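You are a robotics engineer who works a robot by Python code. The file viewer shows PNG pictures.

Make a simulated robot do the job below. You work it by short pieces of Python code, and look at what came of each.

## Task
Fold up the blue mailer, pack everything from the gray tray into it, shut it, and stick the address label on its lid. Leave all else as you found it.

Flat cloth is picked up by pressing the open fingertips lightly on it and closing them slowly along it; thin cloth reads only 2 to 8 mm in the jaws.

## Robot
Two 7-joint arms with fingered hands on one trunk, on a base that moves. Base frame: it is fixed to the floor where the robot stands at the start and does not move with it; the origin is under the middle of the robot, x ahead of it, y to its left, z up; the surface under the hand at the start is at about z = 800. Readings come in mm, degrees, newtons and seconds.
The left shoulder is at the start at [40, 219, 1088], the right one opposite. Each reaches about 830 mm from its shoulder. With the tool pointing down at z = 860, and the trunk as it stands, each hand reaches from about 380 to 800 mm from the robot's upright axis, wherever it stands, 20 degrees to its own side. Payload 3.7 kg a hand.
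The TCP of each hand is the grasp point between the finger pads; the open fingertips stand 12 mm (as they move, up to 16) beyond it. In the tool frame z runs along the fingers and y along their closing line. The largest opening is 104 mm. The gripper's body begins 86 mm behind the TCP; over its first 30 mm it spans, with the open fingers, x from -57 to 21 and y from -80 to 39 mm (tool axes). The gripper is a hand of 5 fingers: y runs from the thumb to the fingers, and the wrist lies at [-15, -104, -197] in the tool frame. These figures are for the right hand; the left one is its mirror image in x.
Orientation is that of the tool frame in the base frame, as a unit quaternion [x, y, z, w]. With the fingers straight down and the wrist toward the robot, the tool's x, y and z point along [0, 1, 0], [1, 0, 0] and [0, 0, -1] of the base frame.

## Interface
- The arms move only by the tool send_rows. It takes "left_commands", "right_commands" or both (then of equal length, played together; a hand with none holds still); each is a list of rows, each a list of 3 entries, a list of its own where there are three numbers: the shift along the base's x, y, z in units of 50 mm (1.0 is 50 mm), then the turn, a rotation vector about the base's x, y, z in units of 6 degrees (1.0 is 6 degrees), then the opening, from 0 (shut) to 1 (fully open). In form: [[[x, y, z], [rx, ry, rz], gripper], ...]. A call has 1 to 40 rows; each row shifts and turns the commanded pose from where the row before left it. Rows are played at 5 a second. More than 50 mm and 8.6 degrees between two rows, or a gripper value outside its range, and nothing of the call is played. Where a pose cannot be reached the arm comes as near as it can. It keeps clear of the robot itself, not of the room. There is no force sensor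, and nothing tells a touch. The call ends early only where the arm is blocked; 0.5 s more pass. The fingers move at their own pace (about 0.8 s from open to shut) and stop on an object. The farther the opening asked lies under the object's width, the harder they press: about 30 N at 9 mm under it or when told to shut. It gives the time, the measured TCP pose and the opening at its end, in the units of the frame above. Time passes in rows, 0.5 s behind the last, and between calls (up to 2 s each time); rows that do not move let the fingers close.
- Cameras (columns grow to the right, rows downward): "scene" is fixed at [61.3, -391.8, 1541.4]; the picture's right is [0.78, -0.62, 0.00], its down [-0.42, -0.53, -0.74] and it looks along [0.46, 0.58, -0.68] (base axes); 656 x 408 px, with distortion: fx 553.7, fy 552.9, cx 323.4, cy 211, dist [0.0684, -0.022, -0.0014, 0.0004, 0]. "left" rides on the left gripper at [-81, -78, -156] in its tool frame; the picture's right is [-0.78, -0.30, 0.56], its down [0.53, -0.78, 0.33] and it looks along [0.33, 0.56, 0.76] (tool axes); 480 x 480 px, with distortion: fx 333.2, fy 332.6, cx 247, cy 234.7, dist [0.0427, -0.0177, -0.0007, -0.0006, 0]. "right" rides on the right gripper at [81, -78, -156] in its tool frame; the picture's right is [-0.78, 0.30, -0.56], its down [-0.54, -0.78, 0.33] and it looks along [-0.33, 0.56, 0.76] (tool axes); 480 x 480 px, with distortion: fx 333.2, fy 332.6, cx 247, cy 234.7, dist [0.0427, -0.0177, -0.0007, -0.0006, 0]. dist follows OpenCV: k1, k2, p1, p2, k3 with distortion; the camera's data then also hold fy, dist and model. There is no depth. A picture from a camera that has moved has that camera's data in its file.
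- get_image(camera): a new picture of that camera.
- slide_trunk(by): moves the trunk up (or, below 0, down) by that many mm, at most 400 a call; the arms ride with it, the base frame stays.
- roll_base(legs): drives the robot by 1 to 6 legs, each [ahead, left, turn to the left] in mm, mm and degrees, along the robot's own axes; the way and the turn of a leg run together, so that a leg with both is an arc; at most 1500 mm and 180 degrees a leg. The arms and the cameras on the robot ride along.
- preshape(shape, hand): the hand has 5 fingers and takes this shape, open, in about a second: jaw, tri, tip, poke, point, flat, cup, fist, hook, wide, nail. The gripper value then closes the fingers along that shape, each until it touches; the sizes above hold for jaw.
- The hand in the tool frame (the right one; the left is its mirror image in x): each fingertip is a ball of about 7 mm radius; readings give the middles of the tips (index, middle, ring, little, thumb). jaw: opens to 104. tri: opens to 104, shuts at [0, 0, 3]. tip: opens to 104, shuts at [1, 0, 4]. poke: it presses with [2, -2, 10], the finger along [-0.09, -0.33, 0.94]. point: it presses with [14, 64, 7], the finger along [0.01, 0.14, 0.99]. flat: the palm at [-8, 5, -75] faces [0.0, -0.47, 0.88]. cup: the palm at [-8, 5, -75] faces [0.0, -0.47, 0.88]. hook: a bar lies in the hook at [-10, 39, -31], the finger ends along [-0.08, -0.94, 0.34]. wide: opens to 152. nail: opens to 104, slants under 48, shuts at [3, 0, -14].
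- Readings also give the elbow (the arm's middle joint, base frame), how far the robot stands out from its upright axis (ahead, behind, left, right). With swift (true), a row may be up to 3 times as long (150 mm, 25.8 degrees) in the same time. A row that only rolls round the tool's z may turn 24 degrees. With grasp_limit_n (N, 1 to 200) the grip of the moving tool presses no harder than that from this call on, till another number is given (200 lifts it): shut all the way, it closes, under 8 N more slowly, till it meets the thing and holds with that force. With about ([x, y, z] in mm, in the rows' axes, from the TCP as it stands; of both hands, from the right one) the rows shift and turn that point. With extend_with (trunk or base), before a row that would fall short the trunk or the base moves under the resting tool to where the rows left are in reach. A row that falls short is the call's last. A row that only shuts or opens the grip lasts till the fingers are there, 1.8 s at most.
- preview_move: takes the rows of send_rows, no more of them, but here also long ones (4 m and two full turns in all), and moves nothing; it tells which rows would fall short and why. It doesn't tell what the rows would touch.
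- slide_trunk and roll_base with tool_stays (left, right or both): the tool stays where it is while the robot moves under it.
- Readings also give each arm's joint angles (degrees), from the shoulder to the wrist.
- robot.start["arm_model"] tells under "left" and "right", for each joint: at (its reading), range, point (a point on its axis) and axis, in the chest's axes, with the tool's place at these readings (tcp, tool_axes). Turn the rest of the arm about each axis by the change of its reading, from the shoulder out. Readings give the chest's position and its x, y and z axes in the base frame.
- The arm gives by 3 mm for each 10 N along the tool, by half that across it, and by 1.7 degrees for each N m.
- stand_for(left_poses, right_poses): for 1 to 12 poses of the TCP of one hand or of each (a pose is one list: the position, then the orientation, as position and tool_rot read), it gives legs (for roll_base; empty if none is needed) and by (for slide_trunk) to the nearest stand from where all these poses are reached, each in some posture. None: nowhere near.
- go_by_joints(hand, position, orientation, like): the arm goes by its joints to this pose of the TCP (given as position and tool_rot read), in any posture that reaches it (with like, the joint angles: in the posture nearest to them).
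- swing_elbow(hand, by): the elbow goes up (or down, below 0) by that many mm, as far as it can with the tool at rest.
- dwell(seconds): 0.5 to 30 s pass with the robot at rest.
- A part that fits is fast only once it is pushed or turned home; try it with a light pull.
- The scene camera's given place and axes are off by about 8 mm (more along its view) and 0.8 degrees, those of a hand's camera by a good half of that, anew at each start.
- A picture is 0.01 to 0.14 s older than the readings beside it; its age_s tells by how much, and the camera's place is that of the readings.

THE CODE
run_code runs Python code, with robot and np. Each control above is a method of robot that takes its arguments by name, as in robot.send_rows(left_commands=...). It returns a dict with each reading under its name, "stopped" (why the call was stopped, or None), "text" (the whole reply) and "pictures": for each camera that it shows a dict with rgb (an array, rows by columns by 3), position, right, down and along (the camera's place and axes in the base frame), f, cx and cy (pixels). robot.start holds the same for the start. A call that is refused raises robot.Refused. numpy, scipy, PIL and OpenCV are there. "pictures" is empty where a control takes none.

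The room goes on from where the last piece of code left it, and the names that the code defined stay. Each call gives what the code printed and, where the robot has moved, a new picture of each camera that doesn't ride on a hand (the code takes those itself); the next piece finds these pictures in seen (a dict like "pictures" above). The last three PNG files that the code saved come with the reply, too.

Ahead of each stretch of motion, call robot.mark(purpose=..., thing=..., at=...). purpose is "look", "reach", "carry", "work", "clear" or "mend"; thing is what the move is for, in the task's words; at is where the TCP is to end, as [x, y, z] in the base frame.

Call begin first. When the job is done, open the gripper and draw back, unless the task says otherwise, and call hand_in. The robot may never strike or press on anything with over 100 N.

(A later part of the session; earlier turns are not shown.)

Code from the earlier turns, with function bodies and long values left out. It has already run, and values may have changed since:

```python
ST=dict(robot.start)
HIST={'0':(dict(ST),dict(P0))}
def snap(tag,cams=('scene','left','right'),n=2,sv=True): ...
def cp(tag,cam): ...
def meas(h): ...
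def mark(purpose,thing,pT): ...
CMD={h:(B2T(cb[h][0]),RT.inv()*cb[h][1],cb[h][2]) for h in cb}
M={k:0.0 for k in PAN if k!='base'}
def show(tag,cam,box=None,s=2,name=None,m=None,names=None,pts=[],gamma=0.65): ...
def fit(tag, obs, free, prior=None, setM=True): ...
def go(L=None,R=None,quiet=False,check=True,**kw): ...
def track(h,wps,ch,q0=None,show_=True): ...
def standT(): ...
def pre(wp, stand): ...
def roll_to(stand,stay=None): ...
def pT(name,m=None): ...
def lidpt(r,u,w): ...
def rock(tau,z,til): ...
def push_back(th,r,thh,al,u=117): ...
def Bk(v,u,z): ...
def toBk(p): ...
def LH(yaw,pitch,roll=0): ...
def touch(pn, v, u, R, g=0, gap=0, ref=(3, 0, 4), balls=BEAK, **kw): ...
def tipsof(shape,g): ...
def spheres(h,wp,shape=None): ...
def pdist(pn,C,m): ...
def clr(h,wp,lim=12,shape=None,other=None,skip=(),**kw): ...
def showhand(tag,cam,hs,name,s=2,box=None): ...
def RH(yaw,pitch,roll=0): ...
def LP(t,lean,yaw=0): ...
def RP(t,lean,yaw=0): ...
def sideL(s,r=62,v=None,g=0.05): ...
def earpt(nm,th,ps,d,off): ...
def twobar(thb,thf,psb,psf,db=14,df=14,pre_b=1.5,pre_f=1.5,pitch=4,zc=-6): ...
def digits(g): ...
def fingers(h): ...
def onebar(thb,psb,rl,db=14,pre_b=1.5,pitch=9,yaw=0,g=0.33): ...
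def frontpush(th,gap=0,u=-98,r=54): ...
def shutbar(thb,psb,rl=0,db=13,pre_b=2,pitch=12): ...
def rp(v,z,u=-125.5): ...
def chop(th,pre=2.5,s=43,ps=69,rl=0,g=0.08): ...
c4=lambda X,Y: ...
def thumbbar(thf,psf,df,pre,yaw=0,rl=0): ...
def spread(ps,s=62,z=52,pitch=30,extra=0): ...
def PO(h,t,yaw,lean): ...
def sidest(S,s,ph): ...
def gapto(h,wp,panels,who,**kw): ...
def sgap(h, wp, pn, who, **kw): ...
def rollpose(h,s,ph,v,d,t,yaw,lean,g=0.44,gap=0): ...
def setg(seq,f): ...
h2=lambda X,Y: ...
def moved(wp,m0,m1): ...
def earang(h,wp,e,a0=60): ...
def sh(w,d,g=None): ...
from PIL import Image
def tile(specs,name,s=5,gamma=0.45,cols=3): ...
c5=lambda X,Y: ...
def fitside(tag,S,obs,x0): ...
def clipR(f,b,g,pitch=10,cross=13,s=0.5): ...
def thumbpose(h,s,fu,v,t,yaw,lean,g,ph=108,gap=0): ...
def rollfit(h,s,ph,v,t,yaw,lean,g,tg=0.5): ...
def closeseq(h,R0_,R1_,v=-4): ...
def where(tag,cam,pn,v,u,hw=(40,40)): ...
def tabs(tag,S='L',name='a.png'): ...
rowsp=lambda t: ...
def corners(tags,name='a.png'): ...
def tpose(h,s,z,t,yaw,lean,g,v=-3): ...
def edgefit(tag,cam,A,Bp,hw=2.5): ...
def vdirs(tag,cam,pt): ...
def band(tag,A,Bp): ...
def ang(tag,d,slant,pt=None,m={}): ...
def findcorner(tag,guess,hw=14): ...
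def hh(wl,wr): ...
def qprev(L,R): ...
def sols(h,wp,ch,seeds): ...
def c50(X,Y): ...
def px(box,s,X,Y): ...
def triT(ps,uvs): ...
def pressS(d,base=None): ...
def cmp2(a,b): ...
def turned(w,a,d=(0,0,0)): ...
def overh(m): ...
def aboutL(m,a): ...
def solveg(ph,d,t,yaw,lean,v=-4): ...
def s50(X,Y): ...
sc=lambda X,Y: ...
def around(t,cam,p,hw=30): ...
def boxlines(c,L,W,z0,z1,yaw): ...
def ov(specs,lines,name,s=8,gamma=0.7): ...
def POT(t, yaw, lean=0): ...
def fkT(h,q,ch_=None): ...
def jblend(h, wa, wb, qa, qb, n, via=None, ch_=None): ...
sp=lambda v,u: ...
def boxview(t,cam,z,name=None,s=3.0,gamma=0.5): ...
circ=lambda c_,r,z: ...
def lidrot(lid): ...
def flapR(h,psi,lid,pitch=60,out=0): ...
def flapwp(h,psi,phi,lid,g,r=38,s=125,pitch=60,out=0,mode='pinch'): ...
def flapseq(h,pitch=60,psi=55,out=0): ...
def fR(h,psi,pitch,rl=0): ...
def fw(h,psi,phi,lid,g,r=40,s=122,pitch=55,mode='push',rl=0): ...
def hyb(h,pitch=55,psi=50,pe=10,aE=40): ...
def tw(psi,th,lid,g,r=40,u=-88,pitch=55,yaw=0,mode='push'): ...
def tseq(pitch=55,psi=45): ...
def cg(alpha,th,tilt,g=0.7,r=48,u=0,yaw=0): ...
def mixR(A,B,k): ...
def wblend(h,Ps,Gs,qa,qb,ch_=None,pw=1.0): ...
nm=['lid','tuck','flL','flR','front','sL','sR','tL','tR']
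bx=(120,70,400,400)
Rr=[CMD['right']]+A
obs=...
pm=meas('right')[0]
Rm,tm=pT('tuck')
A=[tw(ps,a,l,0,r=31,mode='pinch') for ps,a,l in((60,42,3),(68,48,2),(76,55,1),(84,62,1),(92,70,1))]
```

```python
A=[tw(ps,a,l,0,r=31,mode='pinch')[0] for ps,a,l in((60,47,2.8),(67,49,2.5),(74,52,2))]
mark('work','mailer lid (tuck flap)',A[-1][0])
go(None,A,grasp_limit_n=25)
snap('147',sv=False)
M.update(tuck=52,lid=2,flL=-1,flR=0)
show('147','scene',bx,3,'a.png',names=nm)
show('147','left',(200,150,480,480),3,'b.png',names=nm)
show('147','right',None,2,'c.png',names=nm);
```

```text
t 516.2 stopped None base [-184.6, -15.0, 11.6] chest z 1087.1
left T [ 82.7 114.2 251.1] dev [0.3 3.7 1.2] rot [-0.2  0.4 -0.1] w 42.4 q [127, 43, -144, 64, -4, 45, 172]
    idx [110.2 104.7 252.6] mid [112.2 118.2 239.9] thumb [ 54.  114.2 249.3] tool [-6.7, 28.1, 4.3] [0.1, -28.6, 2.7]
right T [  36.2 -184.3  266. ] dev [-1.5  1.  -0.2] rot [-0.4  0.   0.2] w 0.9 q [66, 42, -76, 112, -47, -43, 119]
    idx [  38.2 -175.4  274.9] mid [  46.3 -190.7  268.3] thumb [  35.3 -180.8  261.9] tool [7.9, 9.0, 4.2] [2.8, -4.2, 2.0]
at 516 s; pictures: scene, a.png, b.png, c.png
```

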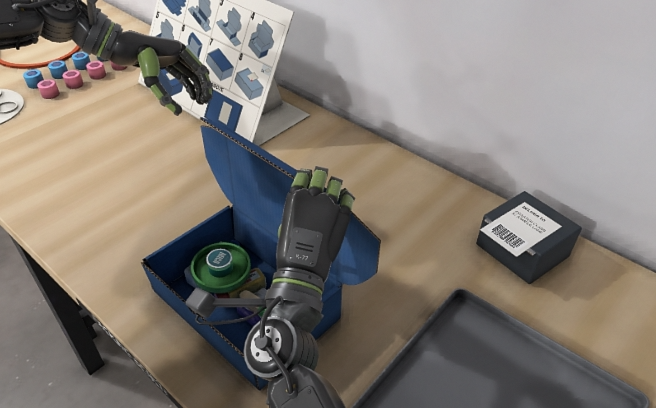

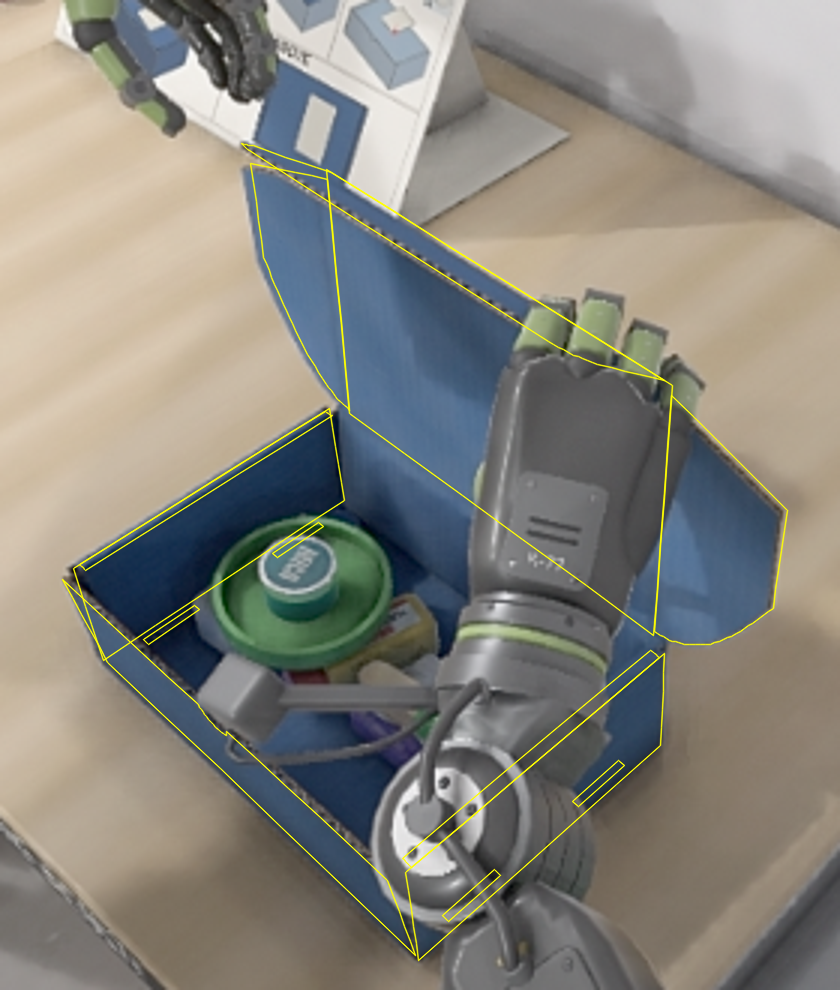

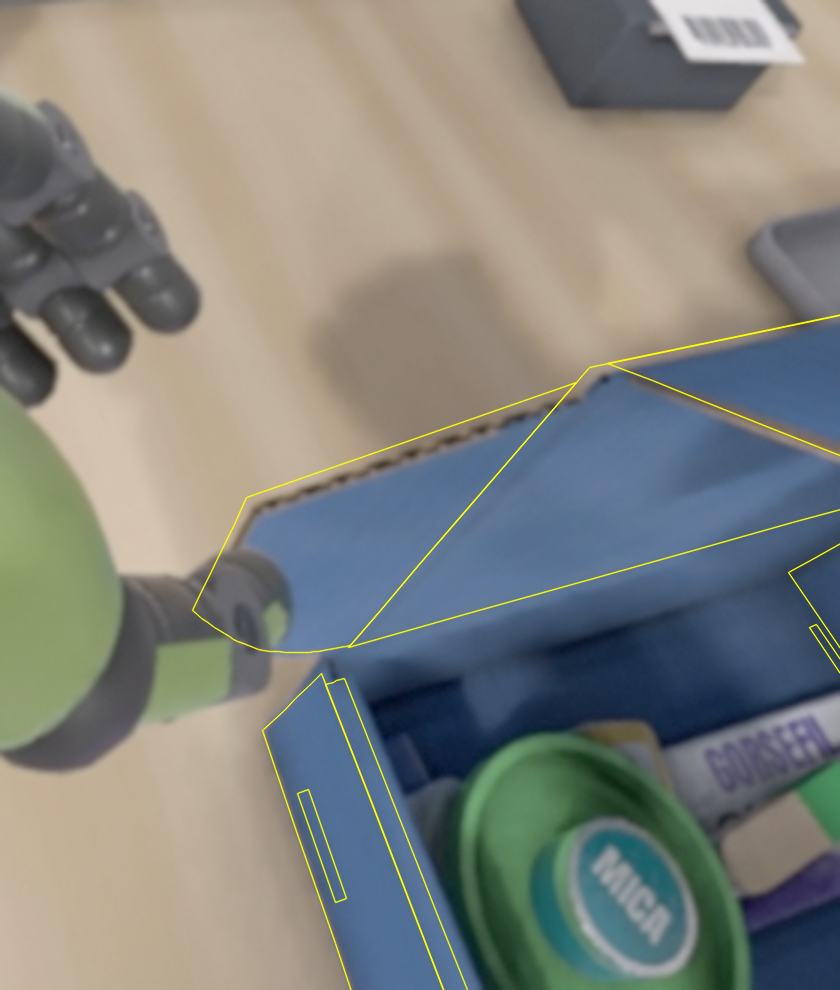

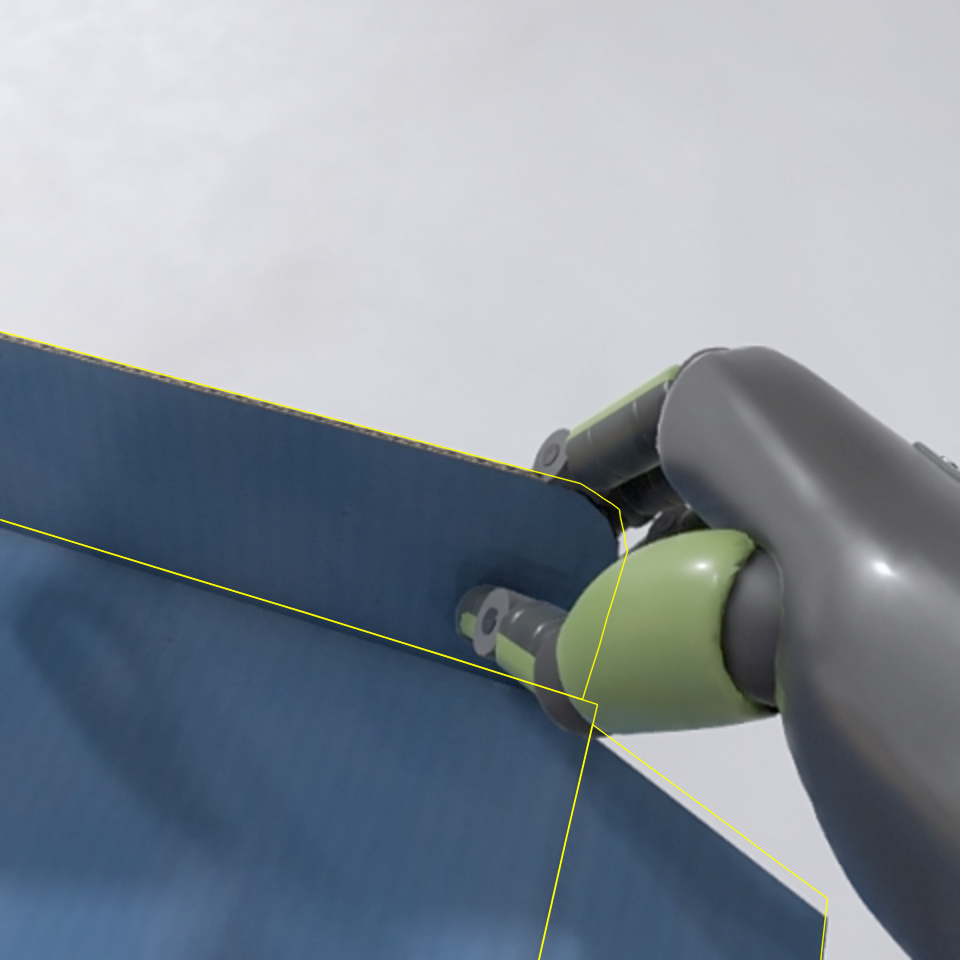

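```python
A=[tw(81,59,2,0,r=31,mode='pinch')]+[tw(ps,a,2,g,r=r_) for ps,a,g,r_ in((79,66,0.12,40),(72,73,0.28,42),(64,80,0.42,44),(56,87,0.54,45),(48,93,0.64,46),(40,98,0.7,47),(32,102,0.7,48))]
for w,st in A: print(np.round(toBk(w[0]),1),clr('right',w,14,**st))
Rr=[sh(w,[0,0,1.5]) for w,_ in A]
print(qprev(None,Rr))
```

```text
[ 72.8 -88.  263.2] tuck:idx3 -4
[ 64.2 -95.1 258. ] tuck:idx6 0
[ 55.5 -95.  247. ] tuck:idx6 -0
[ 45.8 -95.  239.9] tuck:ring6 -0
[ 36.2 -94.9 235.7] tuck:ring6 -0
[ 26.1 -94.8 233.6] tuck:ring6 0
[ 17.1 -94.8 234. ] tuck:ring6 0
[ 11.2 -94.8 237. ] tuck:ring6 0
ok
at 516 s; pictures: scene
```

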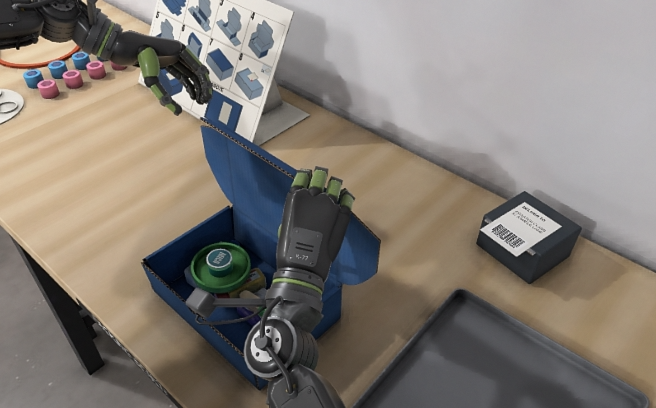

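```python
A=[tw(81,59,2,0,r=31,mode='pinch')]+[tw(ps,a,2,g,r=r_,u=-80) for ps,a,g,r_ in((79,66,0.12,40),(72,73,0.28,42),(64,80,0.42,44),(56,87,0.54,45),(48,93,0.64,46),(40,98,0.7,47),(32,102,0.7,48))]
Rr=[sh(w,[0,0,1.5]) for w,_ in A]
mark('work','mailer lid (tuck flap)',Rr[-1][0])
go(None,Rr)
snap('148',sv=False)
M.update(tuck=102,lid=2)
show('148','scene',bx,3,'a.png',names=nm)
show('148','left',(200,150,480,480),3,'b.png',names=nm)
show('148','right',None,2,'c.png',names=nm);
```

```text
t 518.2 stopped None base [-184.6, -15.0, 11.6] chest z 1088.1
left T [ 82.7 114.5 250.9] dev [0.3 4.  1. ] rot [-0.2  0.4 -0.1] w 42.4 q [127, 43, -144, 64, -4, 45, 172]
    idx [110.3 105.  252.4] mid [112.3 118.5 239.7] thumb [ 54.1 114.5 249.1] tool [-6.7, 28.1, 4.3] [0.1, -28.6, 2.7]
right T [ -26.2 -179.9  236.7] dev [-0.1  0.2 -2. ] rot [-0.4 -0.2  0.2] w 77.9 q [84, 46, -78, 126, 22, -59, 100]
    idx [  21.1 -178.2  266.8] mid [  16.3 -189.1  252.5] thumb [ -62.8 -177.2  209.8] tool [3.7, 55.9, 2.2] [-1.2, -45.4, 3.0]
at 518 s; pictures: scene, a.png, b.png, c.png
```

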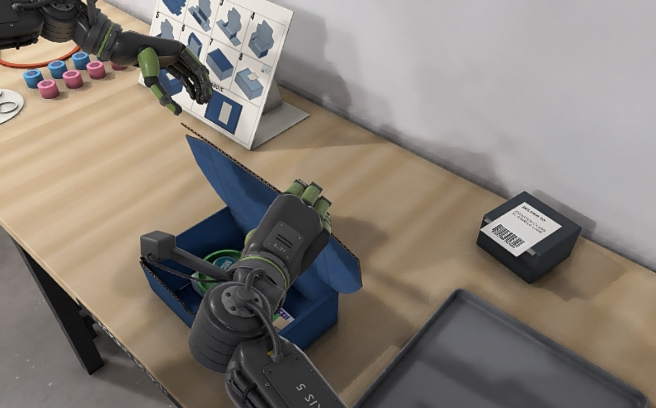

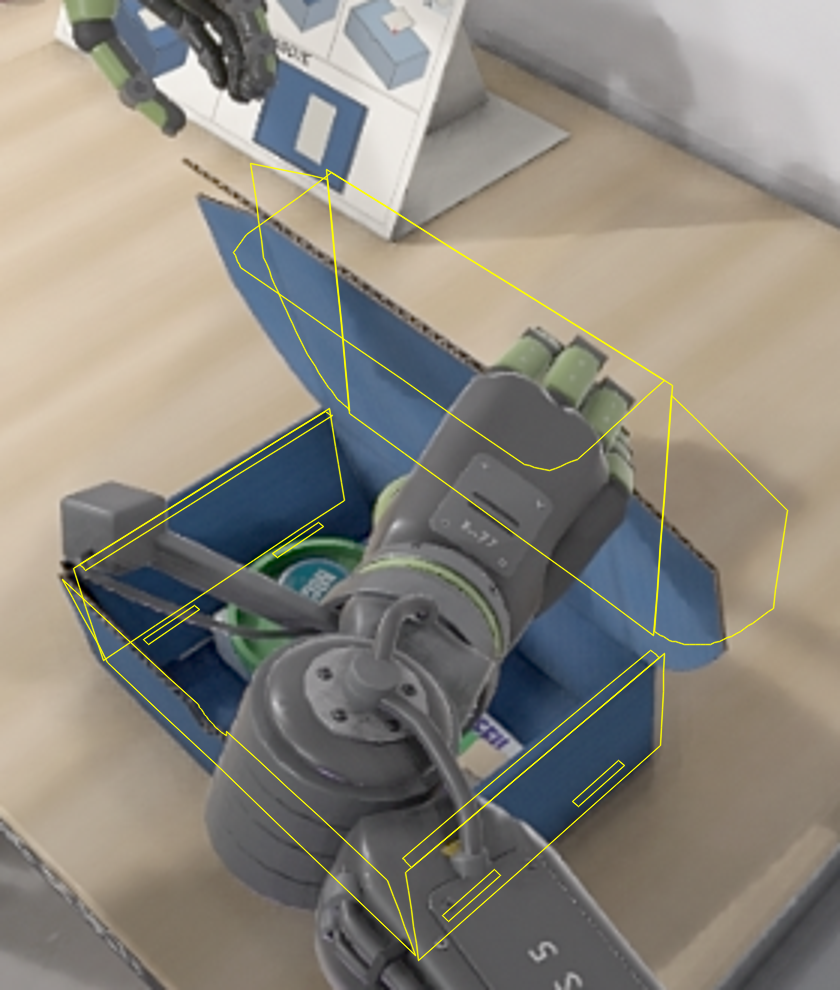

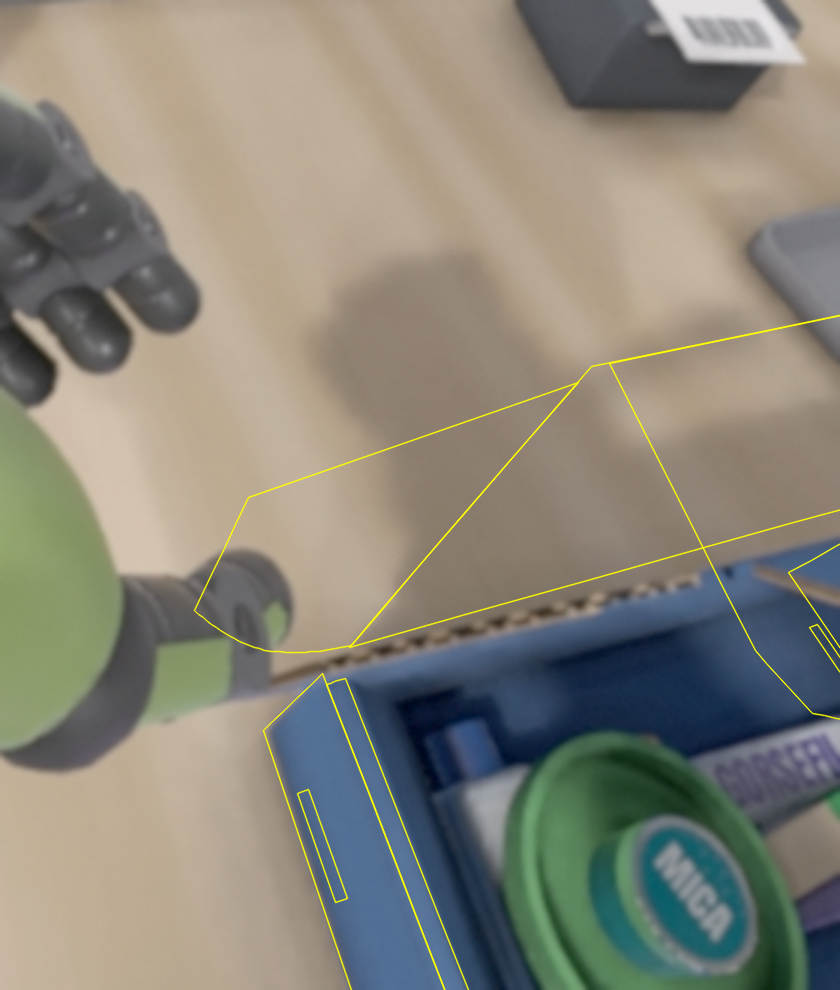

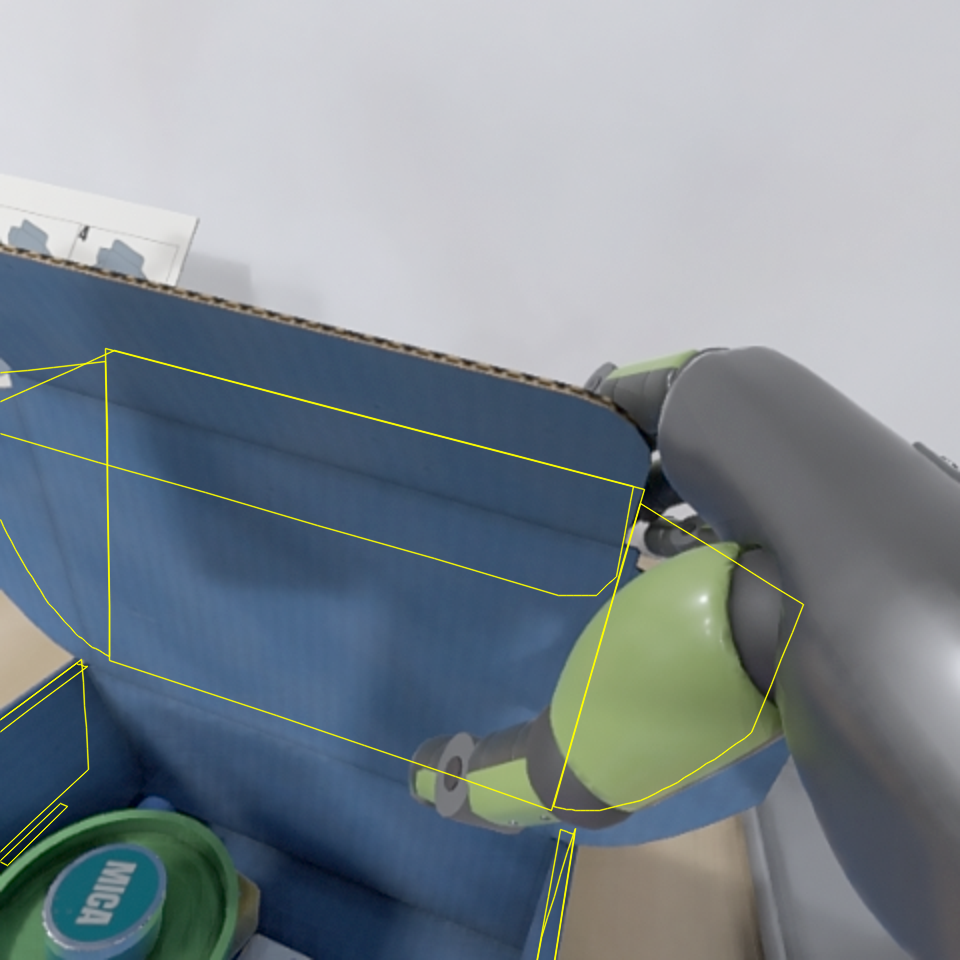

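```python
def crop(tag,cam,box,s,gamma=0.6):
    p=cp(tag,cam); im=Image.fromarray((255*(p['rgb']/255.)**gamma).astype(np.uint8)).crop(box); return np.array(im.resize((int(im.width*s),int(im.height*s)),Image.LANCZOS))
b2=(125,180,375,408)
Image.fromarray(np.hstack([crop('144','scene',b2,3.2),crop('148','scene',b2,3.2)])).save('a.png')
b3=(260,320,480,480)
Image.fromarray(np.hstack([crop('147','left',b3,3.6),crop('148','left',b3,3.6)])).save('b.png')
Image.fromarray(crop('148','right',(0,0,480,480),2,0.5)).save('c.png')
```

```text
at 518 s; pictures: a.png, b.png, c.png
```

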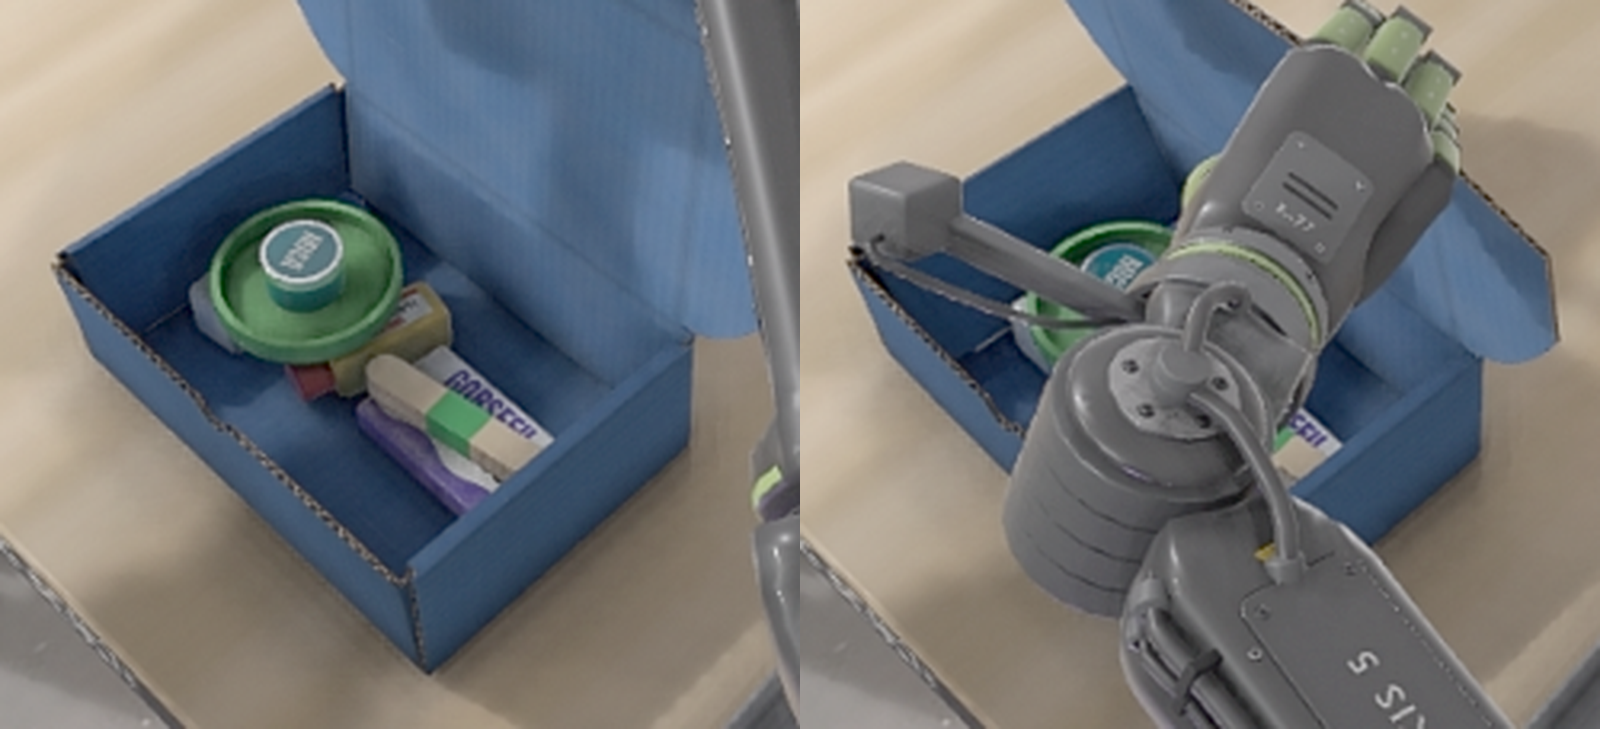

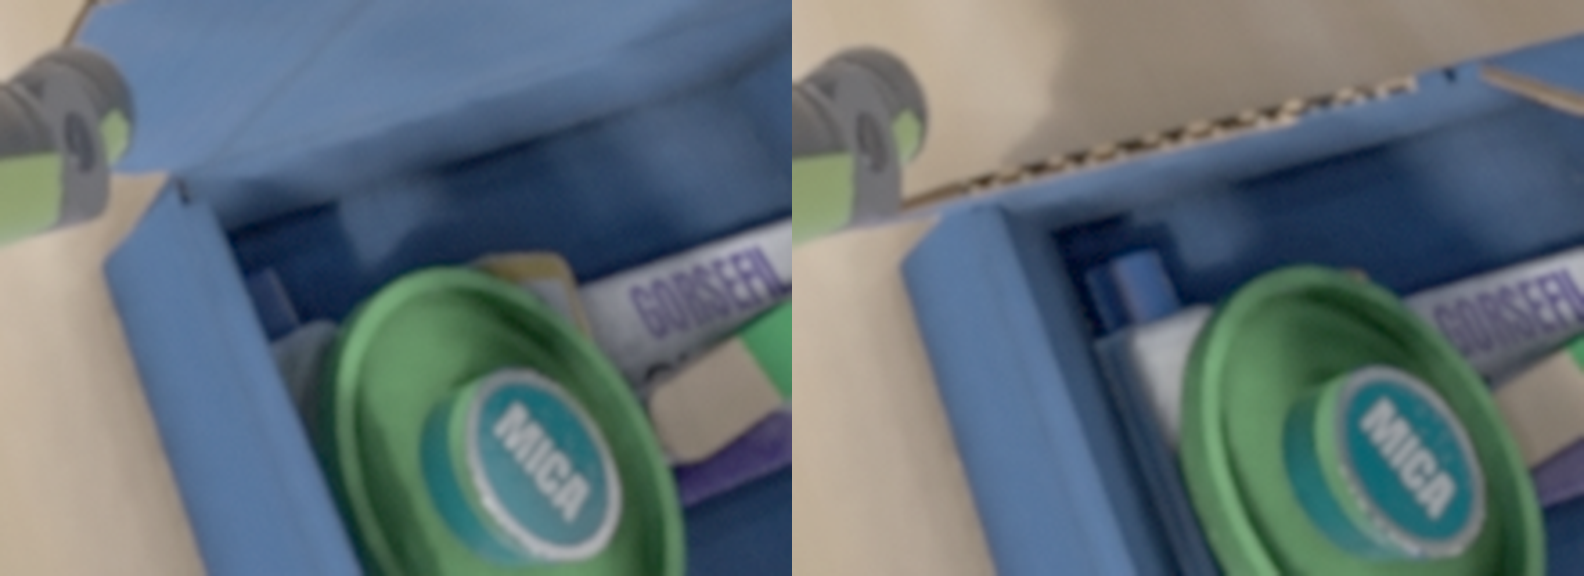

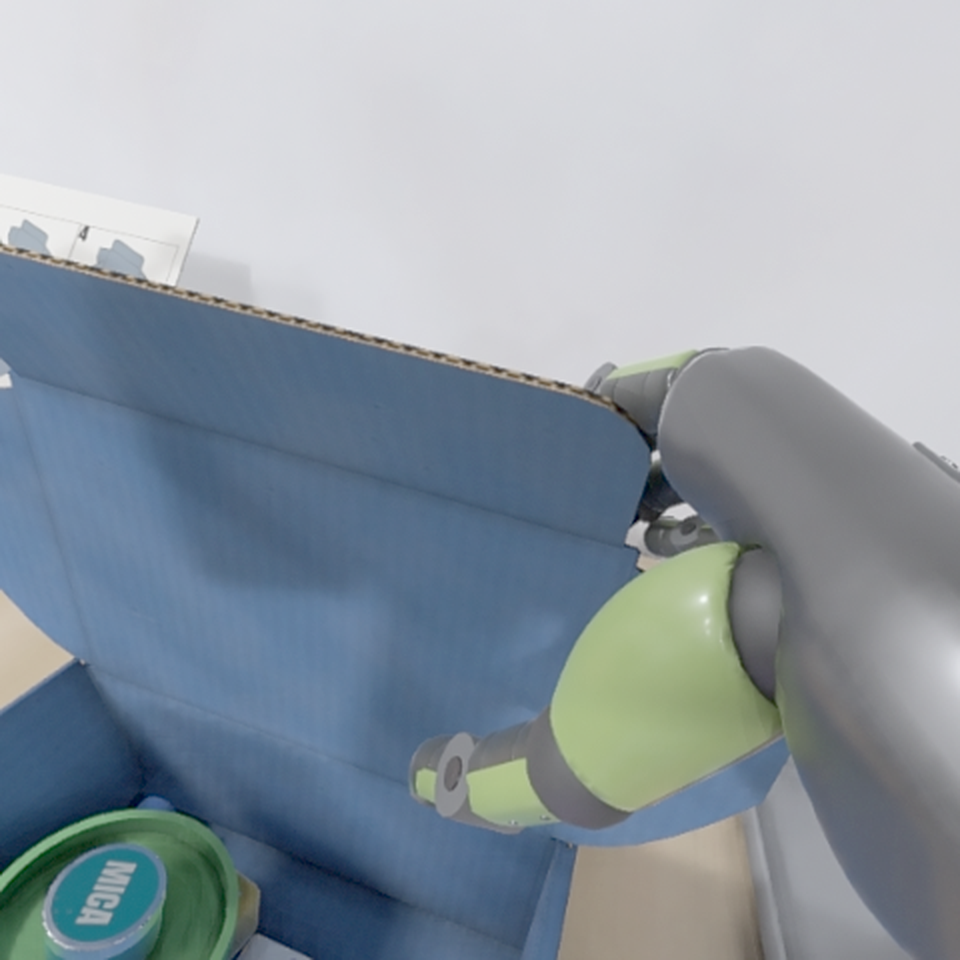

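```python
Image.fromarray(np.hstack([crop('148','scene',(130,195,250,315),7,0.5),crop('143','scene',(130,195,250,315),7,0.5)])).save('a.png')
Image.fromarray(crop('148','right',(0,310,170,480),6,0.45)).save('b.png')
Image.fromarray(crop('148','left',(270,350,420,480),7,0.45)).save('c.png')
```

```text
at 518 s; pictures: a.png, b.png, c.png
```

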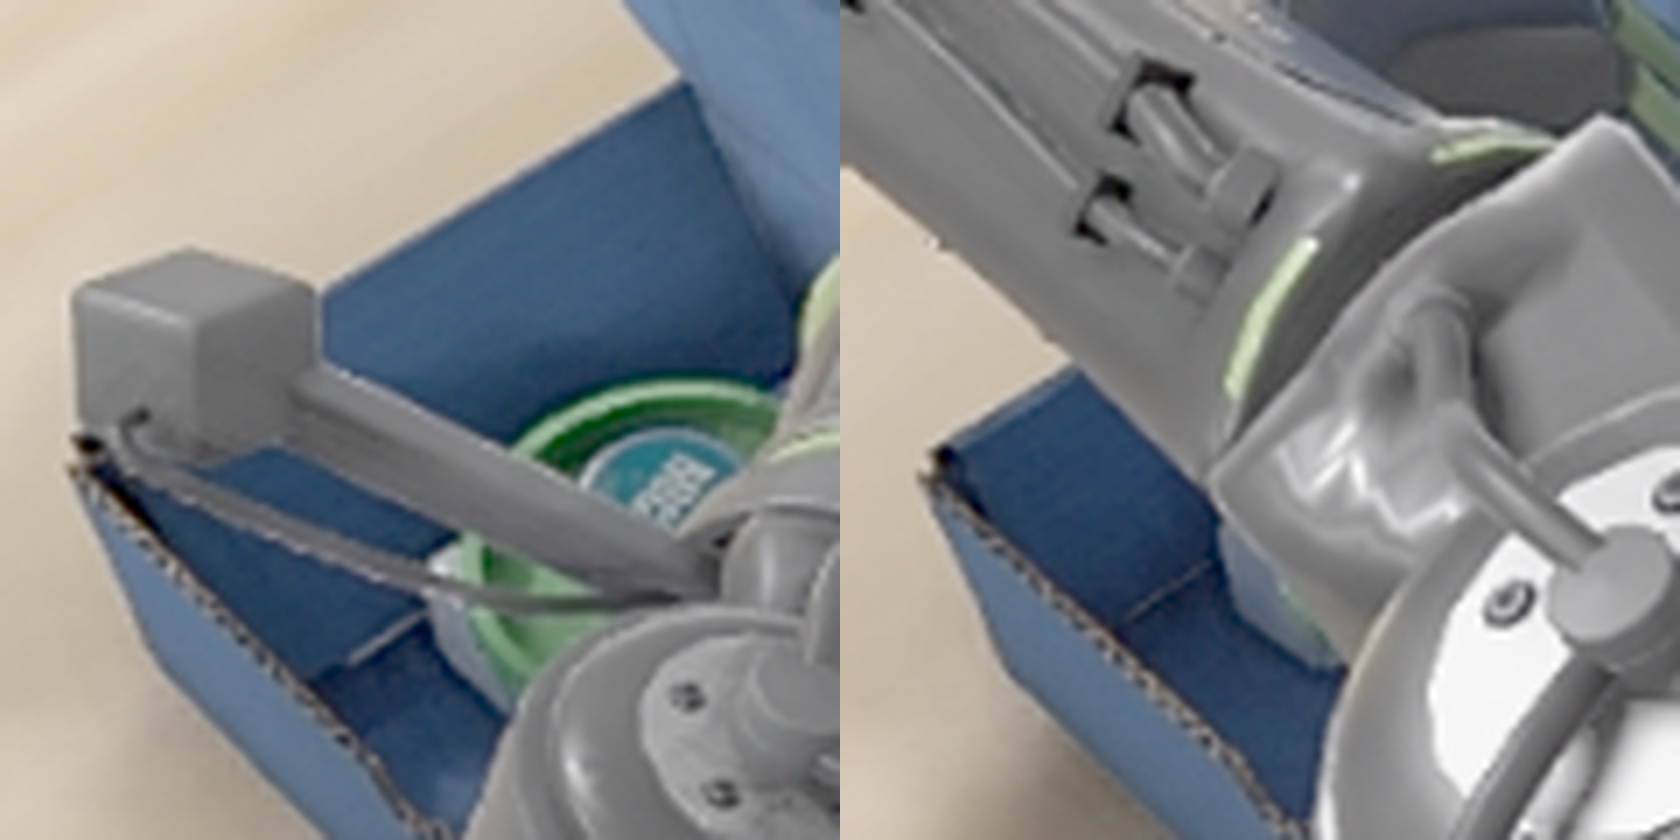

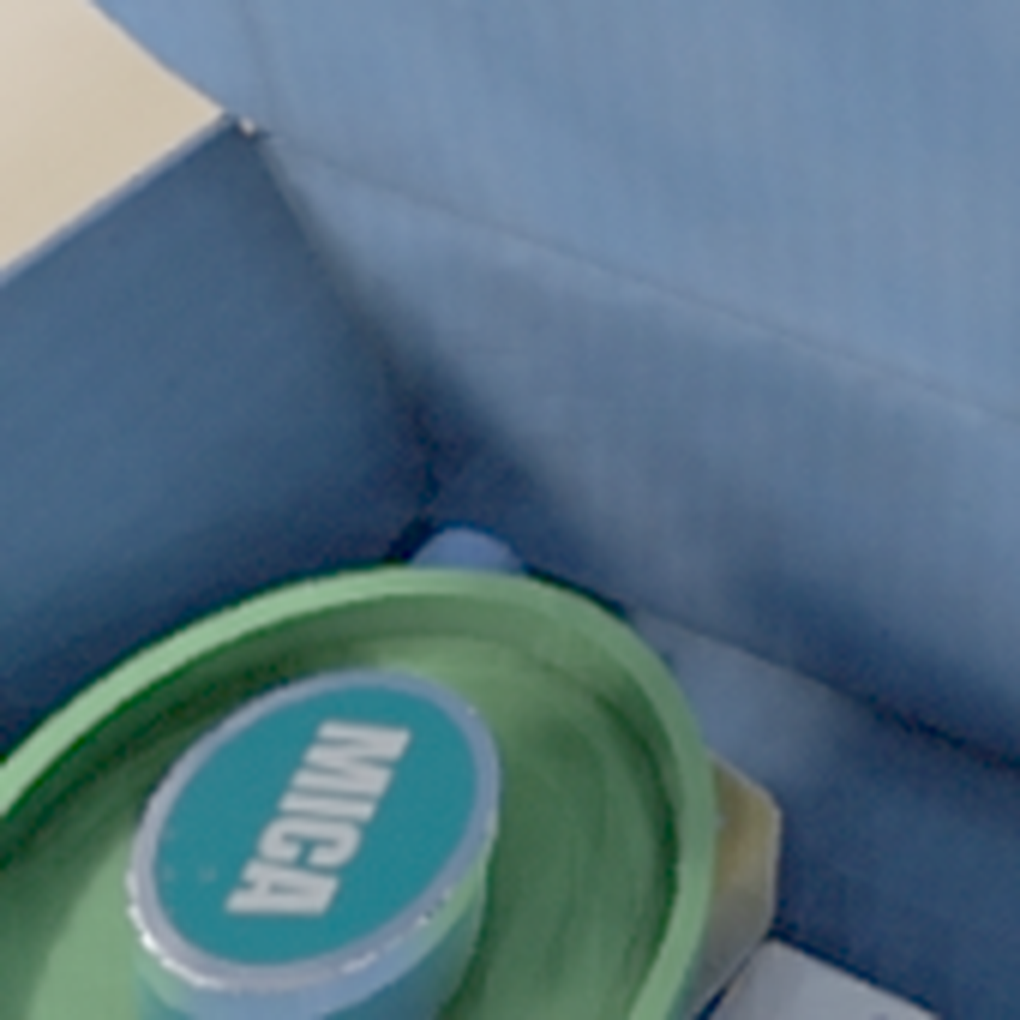

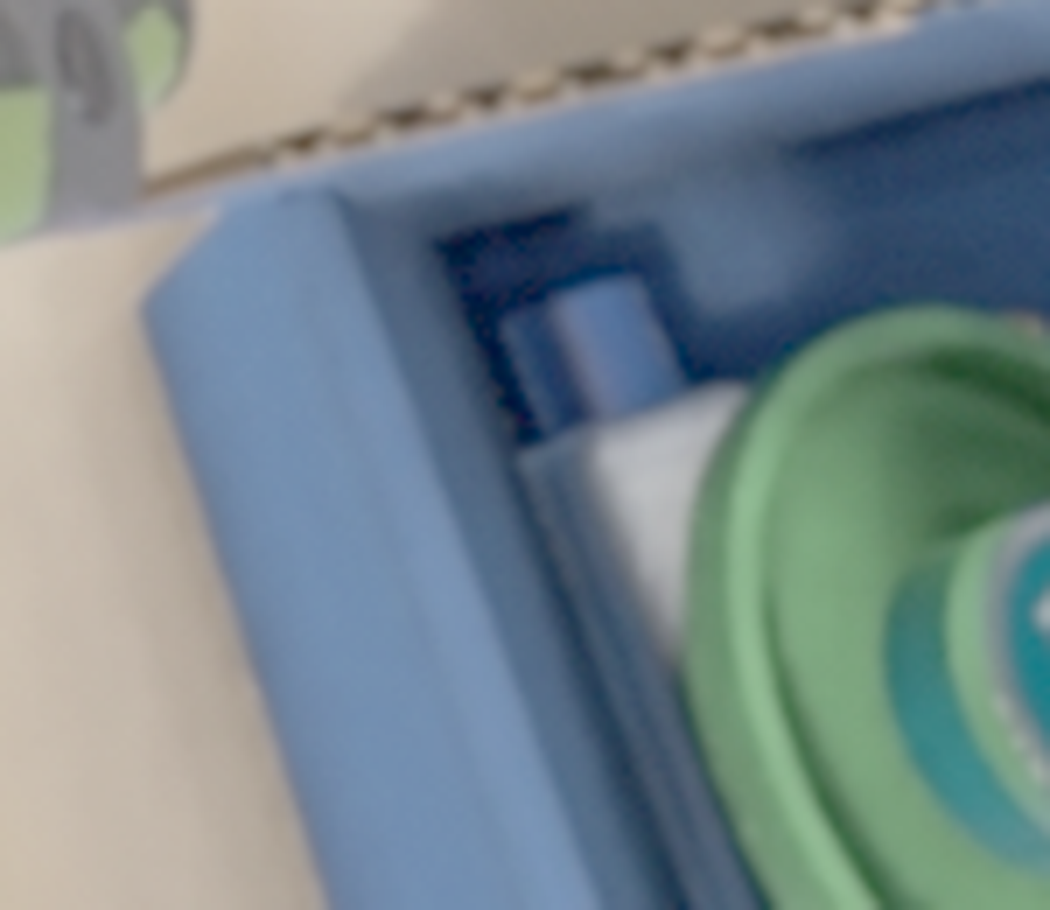

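```python
print({k:v for k,v in ST.items() if 'right' in k and ('tip' in k or 'finger' in k)})
import linecache
ks=sorted([k for k in linecache.cache if k.startswith('code')],key=lambda s:int(s[4:]))
print(ks[:3],ks[-3:],len(ks))
print(list(HIST.keys()))
```

```text
{'right_fingertips': [[3.7, 55.9, 2.2], [-11.1, 44.7, 3.9], [-27.3, 44.5, 1.2], [-41.7, 44.5, -12.8], [-1.2, -45.4, 3.0]]}
['code0', 'code1', 'code2'] ['code288', 'code289', 'code290'] 291
['0', '1', '2', '3', '4', '5', '6', '7', '8', '9', '10', '11', '12', '13', '14', '15', '16', '17', '18', '19', '20', '21', '22', '23', '24', '25', '26', '27', '28', '29', '30', '31', '32', '33', '34', '35', '36', '37', '38', '39', '40', '41', '42', '43', '44', '45', '46', '47', '48', '49', '50', '51', '52', '53', '54', '55', '56', '57', '58', '59', '60', '61', '62', '63', '64', '65', '66', '67', '68', '69', '70', '71', '72', '73', '74', '75', '76', '77', '78', '79', '80', '81', '82', '83', '84', '85', '86', '87', '88', '89', '90', '91', '92', '93', '94', '95', '96', '97', '98', '99', '100', '101', '102', '103', '104', '105', '106', '107', '108', '109', '110', '111', '112', '113', '114', '115', '116', '117', '118', '119', '120', '121', '122', '123', '124', '125', '126', '127', '128', '129', '130', '131', '132', '133', '134', '135', '136', '137', '138', '139', '140', '141', '142', '143', '144', '145', '146', '147', '148']
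at 518 s; pictures: none, as the robot has not moved
```

```python
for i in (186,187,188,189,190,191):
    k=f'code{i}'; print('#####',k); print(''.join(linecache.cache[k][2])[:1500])
tile([(t,'right',(180,240,330,400)) for t in('99','100','109','111')],'a.png',4,gamma=0.4,cols=2)
tile([(t,'left',(280,60,420,200)) for t in('99','100','109','111')],'b.png',4,gamma=0.5,cols=2)
```

```text
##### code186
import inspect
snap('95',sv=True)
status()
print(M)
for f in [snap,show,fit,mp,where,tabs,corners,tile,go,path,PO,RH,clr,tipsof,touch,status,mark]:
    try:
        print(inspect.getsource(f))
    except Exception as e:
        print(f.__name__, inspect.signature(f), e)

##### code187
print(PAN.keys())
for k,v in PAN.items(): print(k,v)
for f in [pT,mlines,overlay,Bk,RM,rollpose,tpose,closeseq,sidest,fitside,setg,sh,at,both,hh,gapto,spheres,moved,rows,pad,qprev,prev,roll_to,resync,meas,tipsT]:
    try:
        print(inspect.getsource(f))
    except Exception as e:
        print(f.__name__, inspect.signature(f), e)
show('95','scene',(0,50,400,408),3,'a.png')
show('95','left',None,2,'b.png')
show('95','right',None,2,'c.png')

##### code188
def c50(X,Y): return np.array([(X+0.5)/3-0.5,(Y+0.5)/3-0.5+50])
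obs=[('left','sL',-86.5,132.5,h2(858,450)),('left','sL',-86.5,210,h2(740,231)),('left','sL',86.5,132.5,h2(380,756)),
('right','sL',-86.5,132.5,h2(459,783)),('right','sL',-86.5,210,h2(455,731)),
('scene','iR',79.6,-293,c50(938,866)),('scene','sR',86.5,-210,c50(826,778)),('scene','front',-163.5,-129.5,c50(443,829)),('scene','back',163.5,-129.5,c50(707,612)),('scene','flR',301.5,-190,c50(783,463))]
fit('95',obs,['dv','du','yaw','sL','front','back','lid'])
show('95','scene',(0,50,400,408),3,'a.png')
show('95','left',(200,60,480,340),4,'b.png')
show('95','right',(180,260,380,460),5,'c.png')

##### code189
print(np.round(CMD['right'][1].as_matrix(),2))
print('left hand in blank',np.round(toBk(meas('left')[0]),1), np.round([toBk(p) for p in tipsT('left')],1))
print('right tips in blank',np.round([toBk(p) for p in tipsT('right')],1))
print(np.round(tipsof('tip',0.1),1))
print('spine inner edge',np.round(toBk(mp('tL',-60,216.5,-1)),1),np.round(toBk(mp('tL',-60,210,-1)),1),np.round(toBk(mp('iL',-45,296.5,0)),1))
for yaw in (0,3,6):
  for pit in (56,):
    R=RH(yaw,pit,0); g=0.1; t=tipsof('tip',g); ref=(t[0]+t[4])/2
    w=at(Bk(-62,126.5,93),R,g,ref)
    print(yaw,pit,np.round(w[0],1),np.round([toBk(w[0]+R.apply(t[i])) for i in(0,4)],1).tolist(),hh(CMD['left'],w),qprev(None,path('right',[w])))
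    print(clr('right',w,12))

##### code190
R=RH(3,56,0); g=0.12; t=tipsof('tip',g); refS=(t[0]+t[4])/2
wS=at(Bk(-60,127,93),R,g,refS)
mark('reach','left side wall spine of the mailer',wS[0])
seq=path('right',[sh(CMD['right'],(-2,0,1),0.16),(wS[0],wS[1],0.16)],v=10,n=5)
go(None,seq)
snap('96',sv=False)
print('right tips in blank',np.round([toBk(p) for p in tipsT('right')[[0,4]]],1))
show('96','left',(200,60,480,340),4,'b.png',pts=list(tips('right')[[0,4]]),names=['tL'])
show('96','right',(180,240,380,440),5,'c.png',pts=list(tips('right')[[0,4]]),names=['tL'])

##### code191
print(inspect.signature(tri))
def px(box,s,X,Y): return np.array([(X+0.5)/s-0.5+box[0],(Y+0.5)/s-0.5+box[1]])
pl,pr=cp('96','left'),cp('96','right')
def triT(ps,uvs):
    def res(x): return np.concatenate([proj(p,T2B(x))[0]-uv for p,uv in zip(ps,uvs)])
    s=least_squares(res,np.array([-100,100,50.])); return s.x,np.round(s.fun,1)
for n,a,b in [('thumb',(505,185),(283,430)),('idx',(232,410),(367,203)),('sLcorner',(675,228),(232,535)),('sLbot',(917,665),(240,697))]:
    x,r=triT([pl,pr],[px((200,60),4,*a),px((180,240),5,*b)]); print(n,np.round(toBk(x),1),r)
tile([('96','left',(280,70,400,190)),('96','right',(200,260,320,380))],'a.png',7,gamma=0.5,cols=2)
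at 518 s; pictures: a.png, b.png
```

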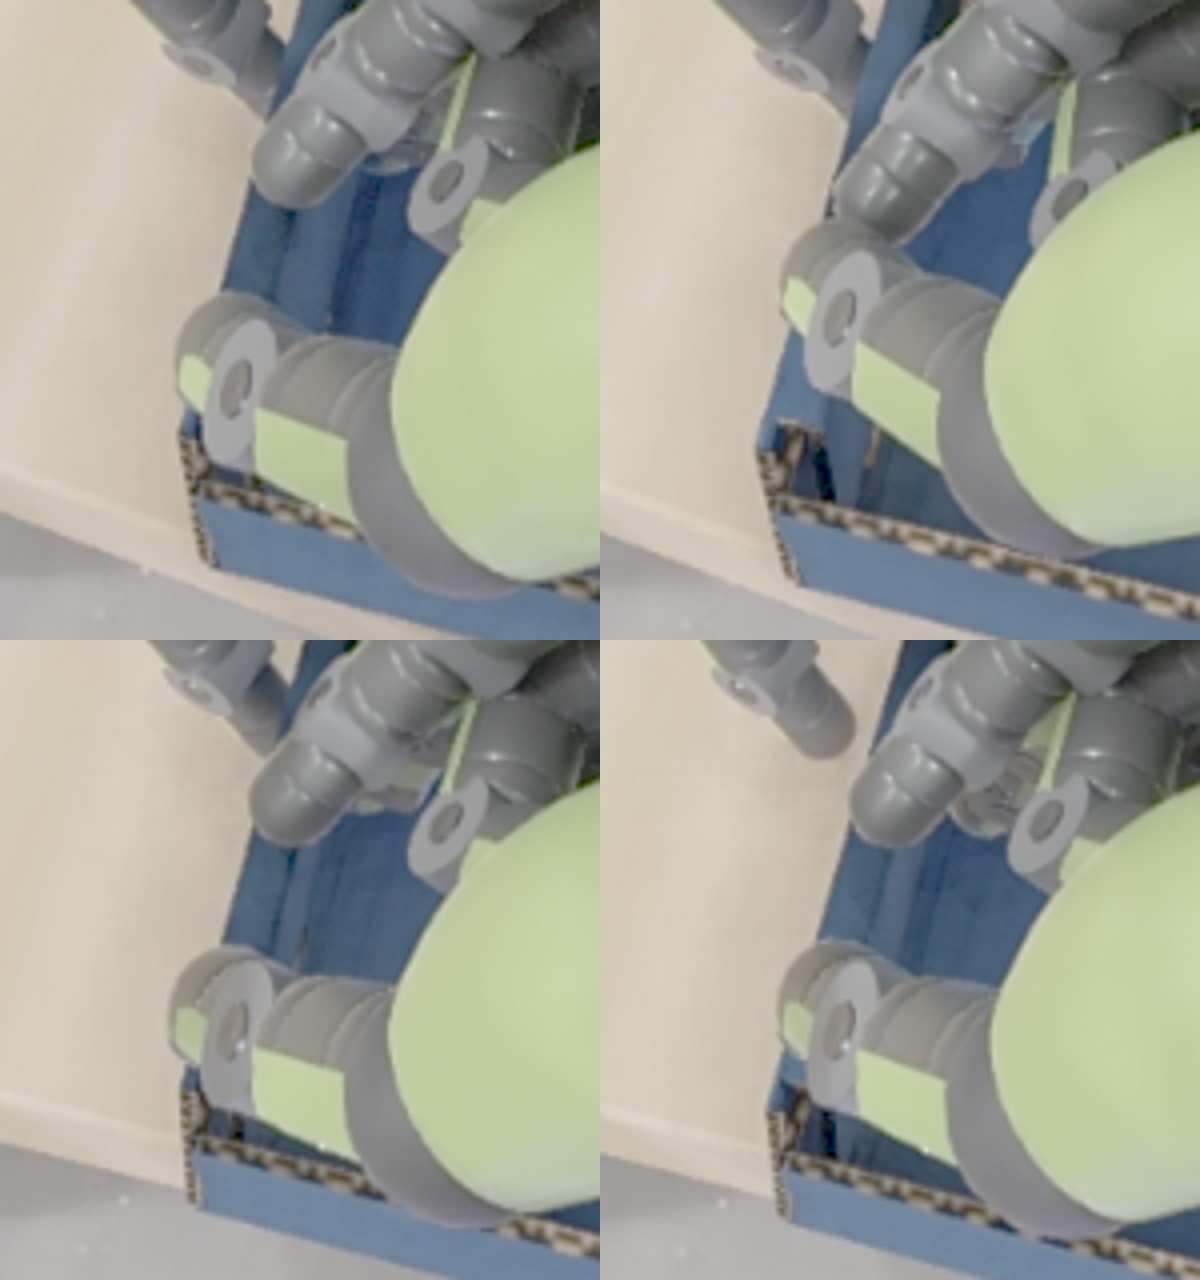

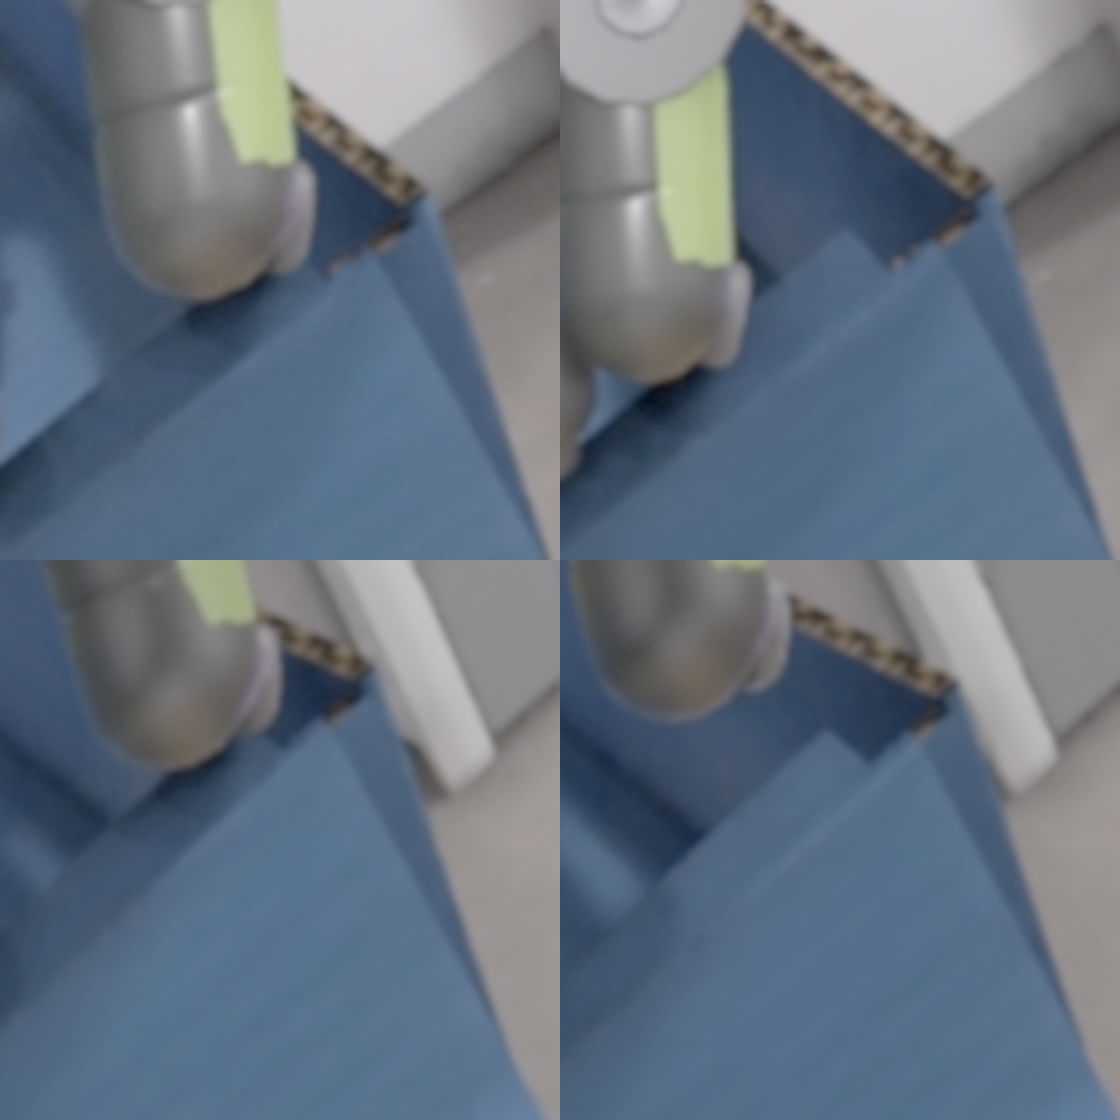

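```python
for t in('144','145','146','147','148'): print(t,HIST[t][0]['right_fingertips'],HIST[t][0].get('right_opening'))
print([k for k in ST])
tile([(t,'scene',(0,100,400,408)) for t in('83','85','86','87')],'a.png',2,gamma=0.55,cols=2)
tile([(t,'scene',(0,100,400,408)) for t in('88','89','90','91')],'b.png',2,gamma=0.55,cols=2)
```

```text
144 [[5.8, 24.0, 4.2], [-10.9, 26.1, 3.8], [-27.3, 26.0, 0.1], [-42.0, 29.5, -11.8], [-0.4, -22.3, 2.1]] None
145 [[5.6, 8.7, 4.4], [-9.8, 4.8, 3.3], [-28.0, 2.4, 1.5], [-41.9, 3.5, -12.0], [0.5, -6.1, 2.1]] None
146 [[7.0, 8.6, 4.4], [-10.2, 5.1, 4.4], [-26.8, 1.6, 1.0], [-41.9, 3.5, -12.0], [3.6, -3.7, 1.2]] None
147 [[7.9, 9.0, 4.2], [-10.2, 5.1, 4.4], [-27.6, 2.0, -0.5], [-41.9, 3.5, -12.0], [2.8, -4.2, 2.0]] None
148 [[3.7, 55.9, 2.2], [-11.1, 44.7, 3.9], [-27.3, 44.5, 1.2], [-41.7, 44.5, -12.8], [-1.2, -45.4, 3.0]] None
['stopped', 'text', 'time_s', 'left_position', 'left_tool_rot', 'left_gripper_width', 'left_shape', 'left_fingertips', 'left_joint angles', 'left_elbow', 'right_position', 'right_tool_rot', 'right_gripper_width', 'right_shape', 'right_fingertips', 'right_joint angles', 'right_elbow', 'trunk travel left (down, up)', 'robot x, y, heading', 'stands out', 'chest position', 'chest axes', 'pictures', 'arm_model', "left joints allow a turn about the tool's z of", "right joints allow a turn about the tool's z of", 'right hand out of reach, approached as far as the arm can']
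at 518 s; pictures: a.png, b.png
```

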